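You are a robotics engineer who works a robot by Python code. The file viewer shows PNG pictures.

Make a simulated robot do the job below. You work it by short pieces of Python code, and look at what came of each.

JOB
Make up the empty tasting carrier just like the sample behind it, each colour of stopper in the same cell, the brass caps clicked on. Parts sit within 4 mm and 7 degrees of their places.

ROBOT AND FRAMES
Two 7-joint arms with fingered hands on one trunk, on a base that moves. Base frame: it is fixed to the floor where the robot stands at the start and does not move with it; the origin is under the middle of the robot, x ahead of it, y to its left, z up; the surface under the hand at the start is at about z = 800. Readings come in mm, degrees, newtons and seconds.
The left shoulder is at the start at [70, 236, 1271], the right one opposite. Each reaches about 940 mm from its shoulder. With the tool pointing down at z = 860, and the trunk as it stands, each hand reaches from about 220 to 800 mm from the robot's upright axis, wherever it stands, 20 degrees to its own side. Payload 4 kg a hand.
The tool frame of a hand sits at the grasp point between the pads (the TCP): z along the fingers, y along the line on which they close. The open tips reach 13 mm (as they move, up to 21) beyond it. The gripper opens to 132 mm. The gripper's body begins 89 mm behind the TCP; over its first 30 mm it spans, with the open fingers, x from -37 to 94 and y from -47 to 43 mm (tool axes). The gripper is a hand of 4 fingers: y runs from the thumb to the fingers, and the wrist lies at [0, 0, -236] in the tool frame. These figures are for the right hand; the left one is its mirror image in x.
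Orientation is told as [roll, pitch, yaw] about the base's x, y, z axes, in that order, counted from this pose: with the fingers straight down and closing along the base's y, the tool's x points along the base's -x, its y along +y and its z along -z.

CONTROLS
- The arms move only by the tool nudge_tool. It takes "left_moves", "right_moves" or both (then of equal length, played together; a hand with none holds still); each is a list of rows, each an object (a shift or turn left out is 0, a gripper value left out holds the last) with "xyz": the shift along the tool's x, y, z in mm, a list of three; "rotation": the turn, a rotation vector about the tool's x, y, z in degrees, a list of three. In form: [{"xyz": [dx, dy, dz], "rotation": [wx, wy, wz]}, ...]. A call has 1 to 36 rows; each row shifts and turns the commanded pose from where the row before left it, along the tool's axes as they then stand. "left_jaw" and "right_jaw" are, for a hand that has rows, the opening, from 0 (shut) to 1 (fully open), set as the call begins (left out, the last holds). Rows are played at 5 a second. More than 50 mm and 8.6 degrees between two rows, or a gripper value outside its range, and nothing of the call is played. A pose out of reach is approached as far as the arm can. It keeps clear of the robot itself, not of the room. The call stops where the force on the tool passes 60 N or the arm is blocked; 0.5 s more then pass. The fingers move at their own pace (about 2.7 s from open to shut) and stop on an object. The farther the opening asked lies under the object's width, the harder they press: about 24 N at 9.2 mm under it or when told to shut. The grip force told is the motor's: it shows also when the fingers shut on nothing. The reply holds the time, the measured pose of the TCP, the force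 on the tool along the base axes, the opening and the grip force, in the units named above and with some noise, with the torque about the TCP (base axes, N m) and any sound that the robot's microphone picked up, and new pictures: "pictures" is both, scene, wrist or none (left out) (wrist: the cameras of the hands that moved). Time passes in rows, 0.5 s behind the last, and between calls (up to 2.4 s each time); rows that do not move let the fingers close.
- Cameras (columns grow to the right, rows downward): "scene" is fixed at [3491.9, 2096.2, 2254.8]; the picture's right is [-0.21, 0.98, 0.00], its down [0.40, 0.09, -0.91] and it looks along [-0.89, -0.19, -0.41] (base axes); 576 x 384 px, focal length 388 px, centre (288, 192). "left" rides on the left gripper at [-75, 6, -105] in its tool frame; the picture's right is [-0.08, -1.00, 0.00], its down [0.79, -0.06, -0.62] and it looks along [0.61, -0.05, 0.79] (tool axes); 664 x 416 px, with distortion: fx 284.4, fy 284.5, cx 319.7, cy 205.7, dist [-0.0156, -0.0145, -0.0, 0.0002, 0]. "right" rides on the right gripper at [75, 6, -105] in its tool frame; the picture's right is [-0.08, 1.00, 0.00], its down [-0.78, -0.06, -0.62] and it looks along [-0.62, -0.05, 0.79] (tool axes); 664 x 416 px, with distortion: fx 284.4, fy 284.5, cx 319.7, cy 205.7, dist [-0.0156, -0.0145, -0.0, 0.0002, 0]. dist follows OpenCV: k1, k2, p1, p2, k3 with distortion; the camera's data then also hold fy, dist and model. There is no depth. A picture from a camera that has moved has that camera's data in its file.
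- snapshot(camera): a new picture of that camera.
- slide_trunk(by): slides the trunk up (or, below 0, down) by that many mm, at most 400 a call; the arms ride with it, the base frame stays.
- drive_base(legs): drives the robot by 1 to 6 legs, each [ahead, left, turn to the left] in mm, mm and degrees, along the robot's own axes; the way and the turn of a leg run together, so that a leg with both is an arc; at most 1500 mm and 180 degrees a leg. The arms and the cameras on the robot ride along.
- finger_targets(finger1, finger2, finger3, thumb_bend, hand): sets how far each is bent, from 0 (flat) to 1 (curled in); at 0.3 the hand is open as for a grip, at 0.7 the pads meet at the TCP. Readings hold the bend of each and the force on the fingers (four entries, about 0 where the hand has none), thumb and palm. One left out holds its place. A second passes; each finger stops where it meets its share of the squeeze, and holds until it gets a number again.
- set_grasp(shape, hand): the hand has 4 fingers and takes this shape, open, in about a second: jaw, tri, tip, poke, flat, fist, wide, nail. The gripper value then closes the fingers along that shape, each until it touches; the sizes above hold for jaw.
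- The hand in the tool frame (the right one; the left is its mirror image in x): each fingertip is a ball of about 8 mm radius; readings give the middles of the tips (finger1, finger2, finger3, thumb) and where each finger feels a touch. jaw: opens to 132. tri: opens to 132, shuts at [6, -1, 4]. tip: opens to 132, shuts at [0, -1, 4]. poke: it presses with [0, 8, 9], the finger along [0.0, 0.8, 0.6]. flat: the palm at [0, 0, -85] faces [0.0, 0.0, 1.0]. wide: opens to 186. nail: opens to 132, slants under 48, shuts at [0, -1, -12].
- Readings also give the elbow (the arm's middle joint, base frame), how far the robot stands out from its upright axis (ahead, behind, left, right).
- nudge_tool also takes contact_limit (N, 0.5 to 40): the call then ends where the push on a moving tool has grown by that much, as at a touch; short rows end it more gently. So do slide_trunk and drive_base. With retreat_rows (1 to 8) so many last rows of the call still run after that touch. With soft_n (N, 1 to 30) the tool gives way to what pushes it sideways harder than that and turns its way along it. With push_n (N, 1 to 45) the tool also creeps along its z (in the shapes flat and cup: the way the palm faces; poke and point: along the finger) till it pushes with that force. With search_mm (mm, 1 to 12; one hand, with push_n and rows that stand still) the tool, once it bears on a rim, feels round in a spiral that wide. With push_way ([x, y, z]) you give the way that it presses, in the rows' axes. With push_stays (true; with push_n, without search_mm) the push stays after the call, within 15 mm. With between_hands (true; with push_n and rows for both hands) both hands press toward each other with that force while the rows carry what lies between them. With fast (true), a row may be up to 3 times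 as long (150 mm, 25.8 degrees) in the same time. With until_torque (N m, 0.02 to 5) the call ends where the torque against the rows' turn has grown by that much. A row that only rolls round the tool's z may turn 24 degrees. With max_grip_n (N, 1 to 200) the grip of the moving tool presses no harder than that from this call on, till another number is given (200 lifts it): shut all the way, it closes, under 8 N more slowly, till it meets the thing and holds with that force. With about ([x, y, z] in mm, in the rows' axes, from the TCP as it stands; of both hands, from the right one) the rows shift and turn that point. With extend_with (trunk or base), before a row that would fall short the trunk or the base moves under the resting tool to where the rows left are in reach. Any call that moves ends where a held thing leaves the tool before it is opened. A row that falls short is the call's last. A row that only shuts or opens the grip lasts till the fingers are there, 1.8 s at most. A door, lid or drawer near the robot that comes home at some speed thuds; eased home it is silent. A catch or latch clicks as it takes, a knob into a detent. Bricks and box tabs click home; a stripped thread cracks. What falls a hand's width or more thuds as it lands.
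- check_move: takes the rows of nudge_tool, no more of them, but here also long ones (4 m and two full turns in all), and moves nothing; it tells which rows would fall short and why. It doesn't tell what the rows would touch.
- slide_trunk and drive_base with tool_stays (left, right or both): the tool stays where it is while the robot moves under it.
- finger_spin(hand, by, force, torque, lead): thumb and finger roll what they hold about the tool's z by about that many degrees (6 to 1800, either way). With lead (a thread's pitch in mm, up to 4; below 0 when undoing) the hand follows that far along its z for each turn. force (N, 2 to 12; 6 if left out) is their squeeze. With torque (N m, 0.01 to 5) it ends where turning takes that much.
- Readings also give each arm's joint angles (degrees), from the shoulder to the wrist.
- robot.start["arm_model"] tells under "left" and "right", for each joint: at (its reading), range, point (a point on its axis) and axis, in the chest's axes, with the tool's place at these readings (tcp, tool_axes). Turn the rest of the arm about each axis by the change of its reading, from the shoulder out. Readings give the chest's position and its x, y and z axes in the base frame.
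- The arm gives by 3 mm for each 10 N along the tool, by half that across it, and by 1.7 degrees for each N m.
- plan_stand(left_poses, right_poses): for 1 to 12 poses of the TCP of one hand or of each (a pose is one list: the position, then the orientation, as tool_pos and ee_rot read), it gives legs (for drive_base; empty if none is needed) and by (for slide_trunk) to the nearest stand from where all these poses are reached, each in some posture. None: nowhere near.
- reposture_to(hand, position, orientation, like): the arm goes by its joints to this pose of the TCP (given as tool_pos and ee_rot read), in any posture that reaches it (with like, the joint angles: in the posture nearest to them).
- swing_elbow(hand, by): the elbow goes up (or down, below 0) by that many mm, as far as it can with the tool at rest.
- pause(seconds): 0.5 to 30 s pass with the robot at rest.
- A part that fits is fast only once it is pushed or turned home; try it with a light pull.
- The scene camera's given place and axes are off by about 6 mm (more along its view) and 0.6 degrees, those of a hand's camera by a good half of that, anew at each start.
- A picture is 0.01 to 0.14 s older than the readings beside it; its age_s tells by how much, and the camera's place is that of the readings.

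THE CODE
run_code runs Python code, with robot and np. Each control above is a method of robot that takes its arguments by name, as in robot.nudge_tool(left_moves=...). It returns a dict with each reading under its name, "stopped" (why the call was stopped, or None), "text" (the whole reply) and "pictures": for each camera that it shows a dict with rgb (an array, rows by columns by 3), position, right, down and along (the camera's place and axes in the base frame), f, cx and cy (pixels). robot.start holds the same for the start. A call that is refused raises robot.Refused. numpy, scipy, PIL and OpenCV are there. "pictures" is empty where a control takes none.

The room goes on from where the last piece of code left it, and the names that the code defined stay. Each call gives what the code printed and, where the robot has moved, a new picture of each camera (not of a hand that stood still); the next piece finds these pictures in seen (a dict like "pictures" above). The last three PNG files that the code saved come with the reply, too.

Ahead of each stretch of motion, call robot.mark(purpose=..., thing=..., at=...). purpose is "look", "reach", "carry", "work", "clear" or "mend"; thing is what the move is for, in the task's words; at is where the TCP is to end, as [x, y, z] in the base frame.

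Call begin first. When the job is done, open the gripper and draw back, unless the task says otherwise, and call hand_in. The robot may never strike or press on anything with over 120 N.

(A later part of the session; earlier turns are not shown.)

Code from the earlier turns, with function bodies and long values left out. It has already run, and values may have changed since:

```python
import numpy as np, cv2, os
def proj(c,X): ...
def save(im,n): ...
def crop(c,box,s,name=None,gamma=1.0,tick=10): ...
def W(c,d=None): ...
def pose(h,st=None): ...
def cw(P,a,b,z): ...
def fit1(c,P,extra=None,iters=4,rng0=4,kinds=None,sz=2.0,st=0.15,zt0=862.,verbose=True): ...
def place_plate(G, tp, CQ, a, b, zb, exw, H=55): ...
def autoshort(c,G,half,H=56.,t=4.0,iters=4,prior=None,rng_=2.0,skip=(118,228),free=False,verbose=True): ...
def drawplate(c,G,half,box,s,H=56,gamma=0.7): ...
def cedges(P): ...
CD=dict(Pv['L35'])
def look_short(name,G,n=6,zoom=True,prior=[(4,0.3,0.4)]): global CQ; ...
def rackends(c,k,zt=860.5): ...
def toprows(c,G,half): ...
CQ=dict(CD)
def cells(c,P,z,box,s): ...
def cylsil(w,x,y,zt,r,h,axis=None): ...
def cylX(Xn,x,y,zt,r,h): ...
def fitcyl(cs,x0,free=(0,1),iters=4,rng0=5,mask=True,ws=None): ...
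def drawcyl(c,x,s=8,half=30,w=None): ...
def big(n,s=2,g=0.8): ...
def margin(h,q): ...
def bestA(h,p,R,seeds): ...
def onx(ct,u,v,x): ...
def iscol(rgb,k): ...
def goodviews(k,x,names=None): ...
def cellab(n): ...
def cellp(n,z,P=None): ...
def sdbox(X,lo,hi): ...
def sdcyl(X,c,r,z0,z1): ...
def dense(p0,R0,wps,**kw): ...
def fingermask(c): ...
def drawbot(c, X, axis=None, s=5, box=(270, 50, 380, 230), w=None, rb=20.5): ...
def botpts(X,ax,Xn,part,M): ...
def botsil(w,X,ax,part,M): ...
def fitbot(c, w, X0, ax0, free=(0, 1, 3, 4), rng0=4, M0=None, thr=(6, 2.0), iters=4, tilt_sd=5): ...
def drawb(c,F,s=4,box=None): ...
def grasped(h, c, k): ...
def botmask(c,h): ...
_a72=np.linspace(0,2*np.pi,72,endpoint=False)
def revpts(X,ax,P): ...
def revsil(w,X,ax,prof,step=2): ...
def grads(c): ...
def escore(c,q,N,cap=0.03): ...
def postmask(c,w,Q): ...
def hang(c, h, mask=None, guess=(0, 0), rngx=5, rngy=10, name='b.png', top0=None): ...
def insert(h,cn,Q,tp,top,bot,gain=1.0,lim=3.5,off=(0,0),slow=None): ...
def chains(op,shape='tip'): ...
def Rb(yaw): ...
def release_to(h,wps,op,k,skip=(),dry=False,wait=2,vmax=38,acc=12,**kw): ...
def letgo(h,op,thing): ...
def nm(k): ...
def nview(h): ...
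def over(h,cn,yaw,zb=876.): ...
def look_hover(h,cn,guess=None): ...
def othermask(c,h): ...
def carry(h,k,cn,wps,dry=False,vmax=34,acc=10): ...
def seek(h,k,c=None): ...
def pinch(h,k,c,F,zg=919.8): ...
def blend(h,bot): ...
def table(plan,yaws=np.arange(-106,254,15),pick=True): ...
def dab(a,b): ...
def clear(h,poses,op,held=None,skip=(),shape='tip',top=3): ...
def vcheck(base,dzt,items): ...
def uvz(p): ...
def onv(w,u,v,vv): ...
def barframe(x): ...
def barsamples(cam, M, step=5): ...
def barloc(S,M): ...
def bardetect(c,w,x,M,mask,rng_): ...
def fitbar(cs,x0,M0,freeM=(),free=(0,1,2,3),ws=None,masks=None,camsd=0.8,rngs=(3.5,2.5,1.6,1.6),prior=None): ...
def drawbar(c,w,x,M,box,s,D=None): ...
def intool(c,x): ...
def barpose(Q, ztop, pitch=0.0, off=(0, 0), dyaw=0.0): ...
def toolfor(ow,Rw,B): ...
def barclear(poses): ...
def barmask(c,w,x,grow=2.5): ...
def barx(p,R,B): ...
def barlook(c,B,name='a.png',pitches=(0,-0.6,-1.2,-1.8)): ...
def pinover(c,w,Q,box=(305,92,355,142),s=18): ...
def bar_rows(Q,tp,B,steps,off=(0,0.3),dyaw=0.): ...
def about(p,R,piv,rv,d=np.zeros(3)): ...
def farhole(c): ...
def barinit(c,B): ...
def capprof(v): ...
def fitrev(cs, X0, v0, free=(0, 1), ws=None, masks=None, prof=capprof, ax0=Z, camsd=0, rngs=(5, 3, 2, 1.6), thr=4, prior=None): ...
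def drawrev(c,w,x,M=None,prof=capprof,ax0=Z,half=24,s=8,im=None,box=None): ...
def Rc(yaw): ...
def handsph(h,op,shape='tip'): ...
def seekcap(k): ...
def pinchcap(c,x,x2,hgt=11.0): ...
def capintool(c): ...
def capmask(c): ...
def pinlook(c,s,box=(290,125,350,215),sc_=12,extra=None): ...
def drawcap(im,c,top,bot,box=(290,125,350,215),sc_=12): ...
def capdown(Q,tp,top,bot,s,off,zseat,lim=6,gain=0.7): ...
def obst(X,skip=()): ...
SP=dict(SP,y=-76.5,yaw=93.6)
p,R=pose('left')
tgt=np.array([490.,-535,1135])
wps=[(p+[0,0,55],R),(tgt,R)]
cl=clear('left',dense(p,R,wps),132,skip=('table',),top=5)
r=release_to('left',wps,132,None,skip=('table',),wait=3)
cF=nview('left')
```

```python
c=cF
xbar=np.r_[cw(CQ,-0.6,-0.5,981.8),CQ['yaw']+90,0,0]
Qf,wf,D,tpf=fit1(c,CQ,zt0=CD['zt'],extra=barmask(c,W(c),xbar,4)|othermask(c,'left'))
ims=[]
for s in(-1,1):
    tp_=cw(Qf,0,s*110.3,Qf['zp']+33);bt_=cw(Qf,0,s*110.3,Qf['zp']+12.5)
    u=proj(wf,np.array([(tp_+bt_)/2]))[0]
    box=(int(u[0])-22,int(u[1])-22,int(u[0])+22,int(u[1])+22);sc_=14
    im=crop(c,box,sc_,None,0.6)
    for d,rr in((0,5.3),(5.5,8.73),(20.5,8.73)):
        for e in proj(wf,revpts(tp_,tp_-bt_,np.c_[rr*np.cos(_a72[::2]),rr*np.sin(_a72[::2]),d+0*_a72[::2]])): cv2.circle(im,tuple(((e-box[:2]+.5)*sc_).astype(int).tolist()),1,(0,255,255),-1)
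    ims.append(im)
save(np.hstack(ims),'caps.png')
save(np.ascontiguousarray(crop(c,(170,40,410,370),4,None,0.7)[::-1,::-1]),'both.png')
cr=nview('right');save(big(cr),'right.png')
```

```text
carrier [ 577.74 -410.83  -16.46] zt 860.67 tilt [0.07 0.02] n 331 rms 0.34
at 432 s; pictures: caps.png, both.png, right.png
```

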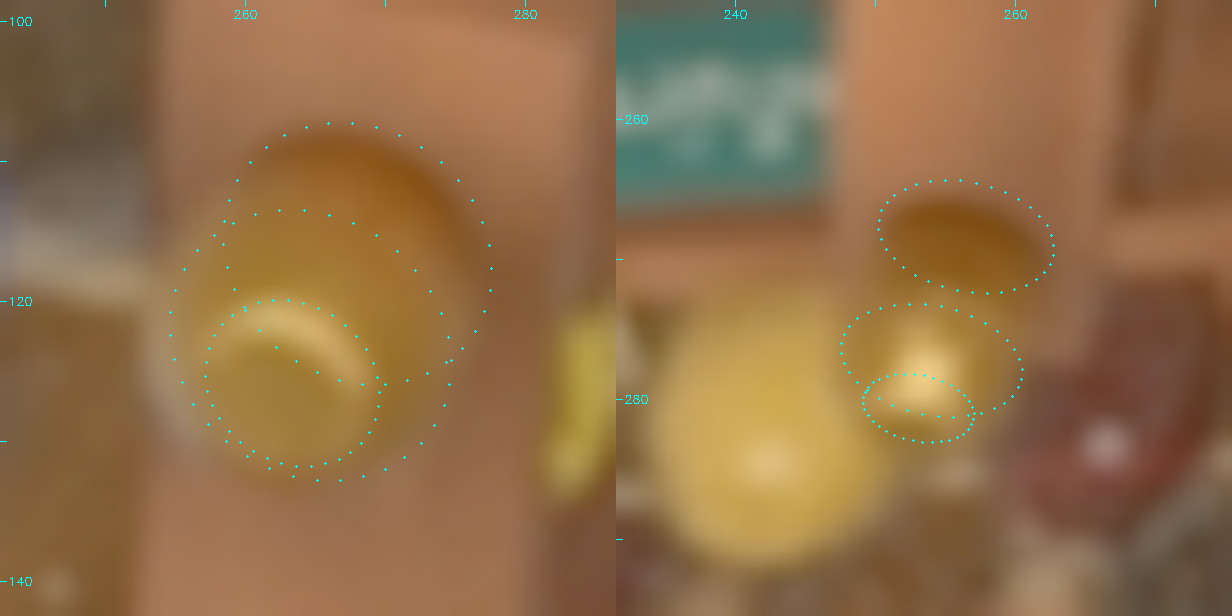

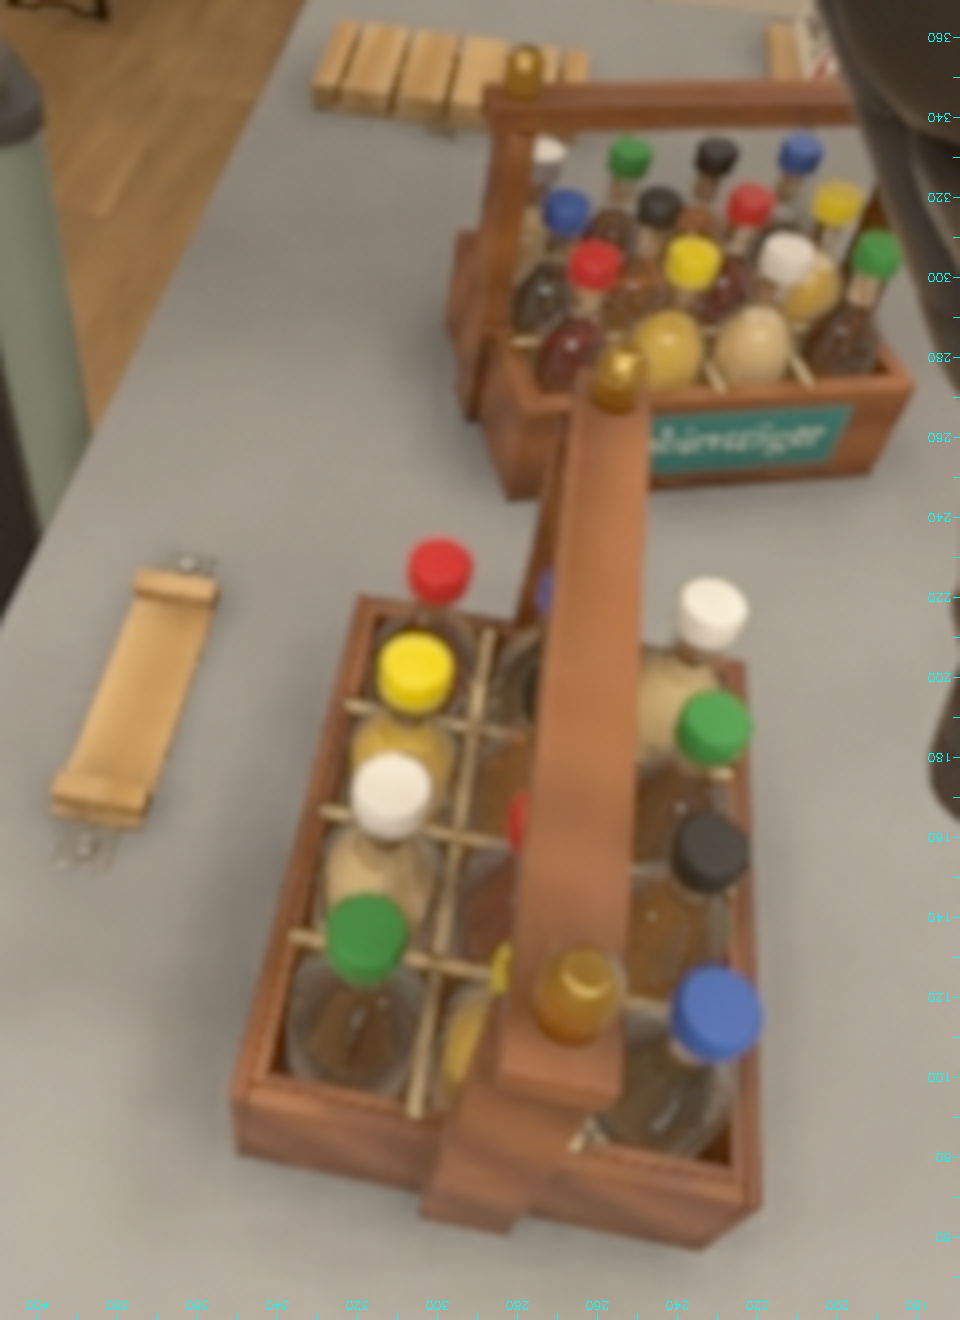

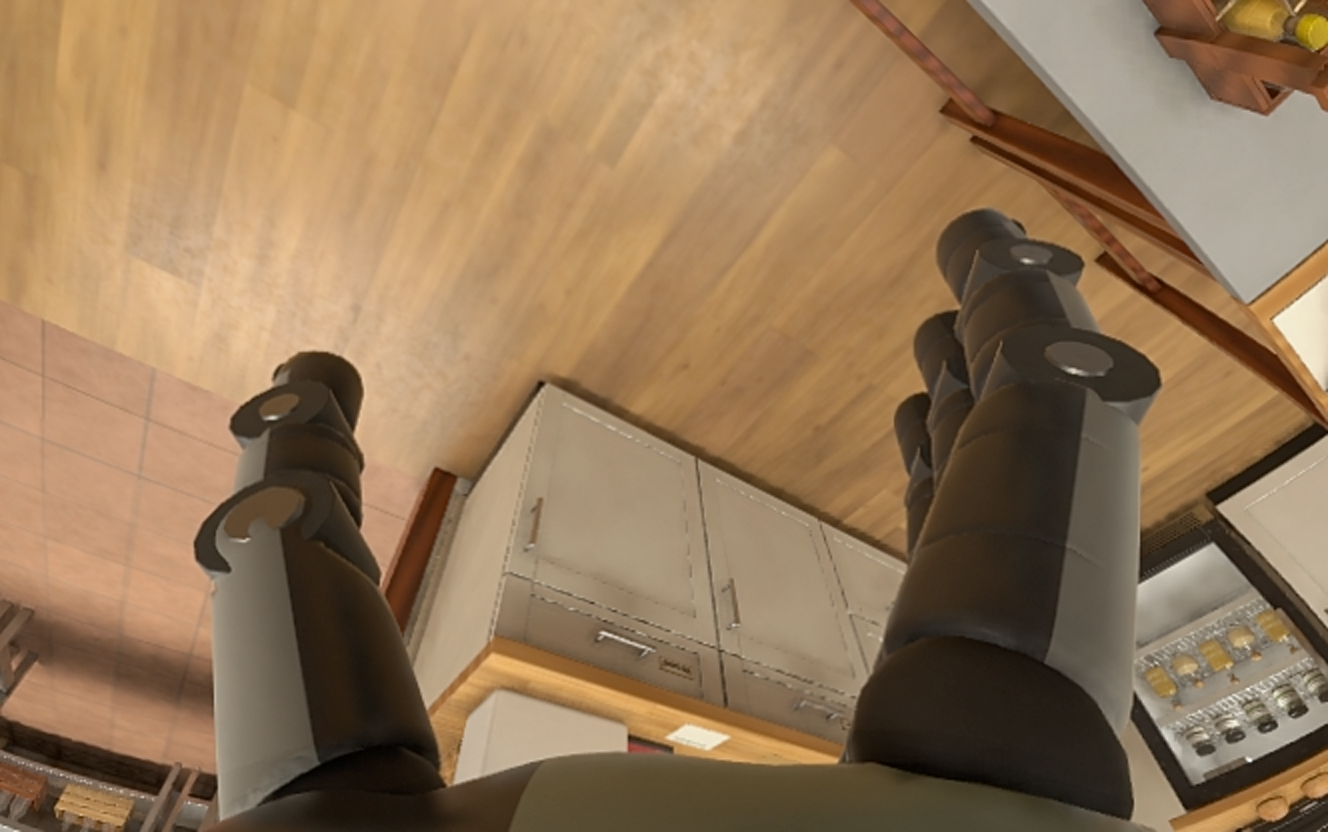

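```python
def views():
    out={}
    def add(v,k):
        if isinstance(v,dict) and 'rgb' in v and 'position' in v and 'along' in v: out[id(v)]=(k,v)
    for k,v in list(globals().items()):
        add(v,k)
        if isinstance(v,dict):
            for kk,vv in list(v.items()): add(vv,f'{k}[{kk}]')
        elif isinstance(v,(list,tuple)) and len(v)<500:
            for i,vv in enumerate(v): add(vv,f'{k}[{i}]')
    return list(out.values())
V=views();print(len(V))
f=cw(CQ,-84,0,830);n=cw(CQ,-1,0,0)-cw(CQ,0,0,0)
cand=[]
for k,v in V:
    d=np.array(v['position'])-f;L=np.linalg.norm(d)
    if d@n/L>0.2 and (-d/L)@np.array(v['along'])>0.6: cand.append((round(float(d@n/L/L*1000),2),k,v))
cand.sort(key=lambda x:-x[0]);print([(a,k) for a,k,_ in cand[:8]])
if cand: save(np.vstack([np.hstack([cand[min(i,len(cand)-1)][2]['rgb'][:384,:576] for i in ii]) for ii in((0,2),(4,6))]),'lab.png')
```

```text
138
[(1.36, 'VIEWS[L91]'), (1.36, 'VIEWS[L92]'), (0.91, 'VIEWS[L90]'), (0.53, 'VIEWS[R0]'), (0.49, 'T2'), (0.49, 'ct'), (0.46, 'VIEWS[L64]'), (0.43, 'VIEWS[L66]')]
at 432 s; pictures: lab.png
```

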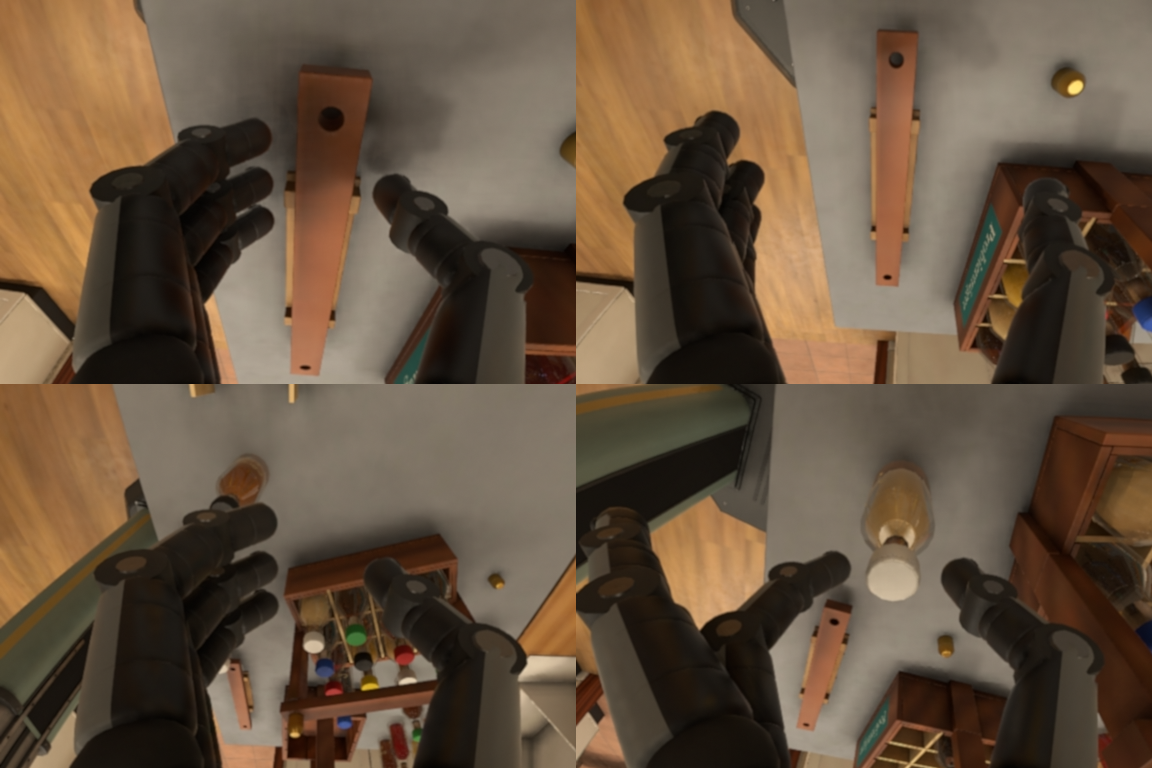

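Request:
hand_in()

```text
Handed in.
```

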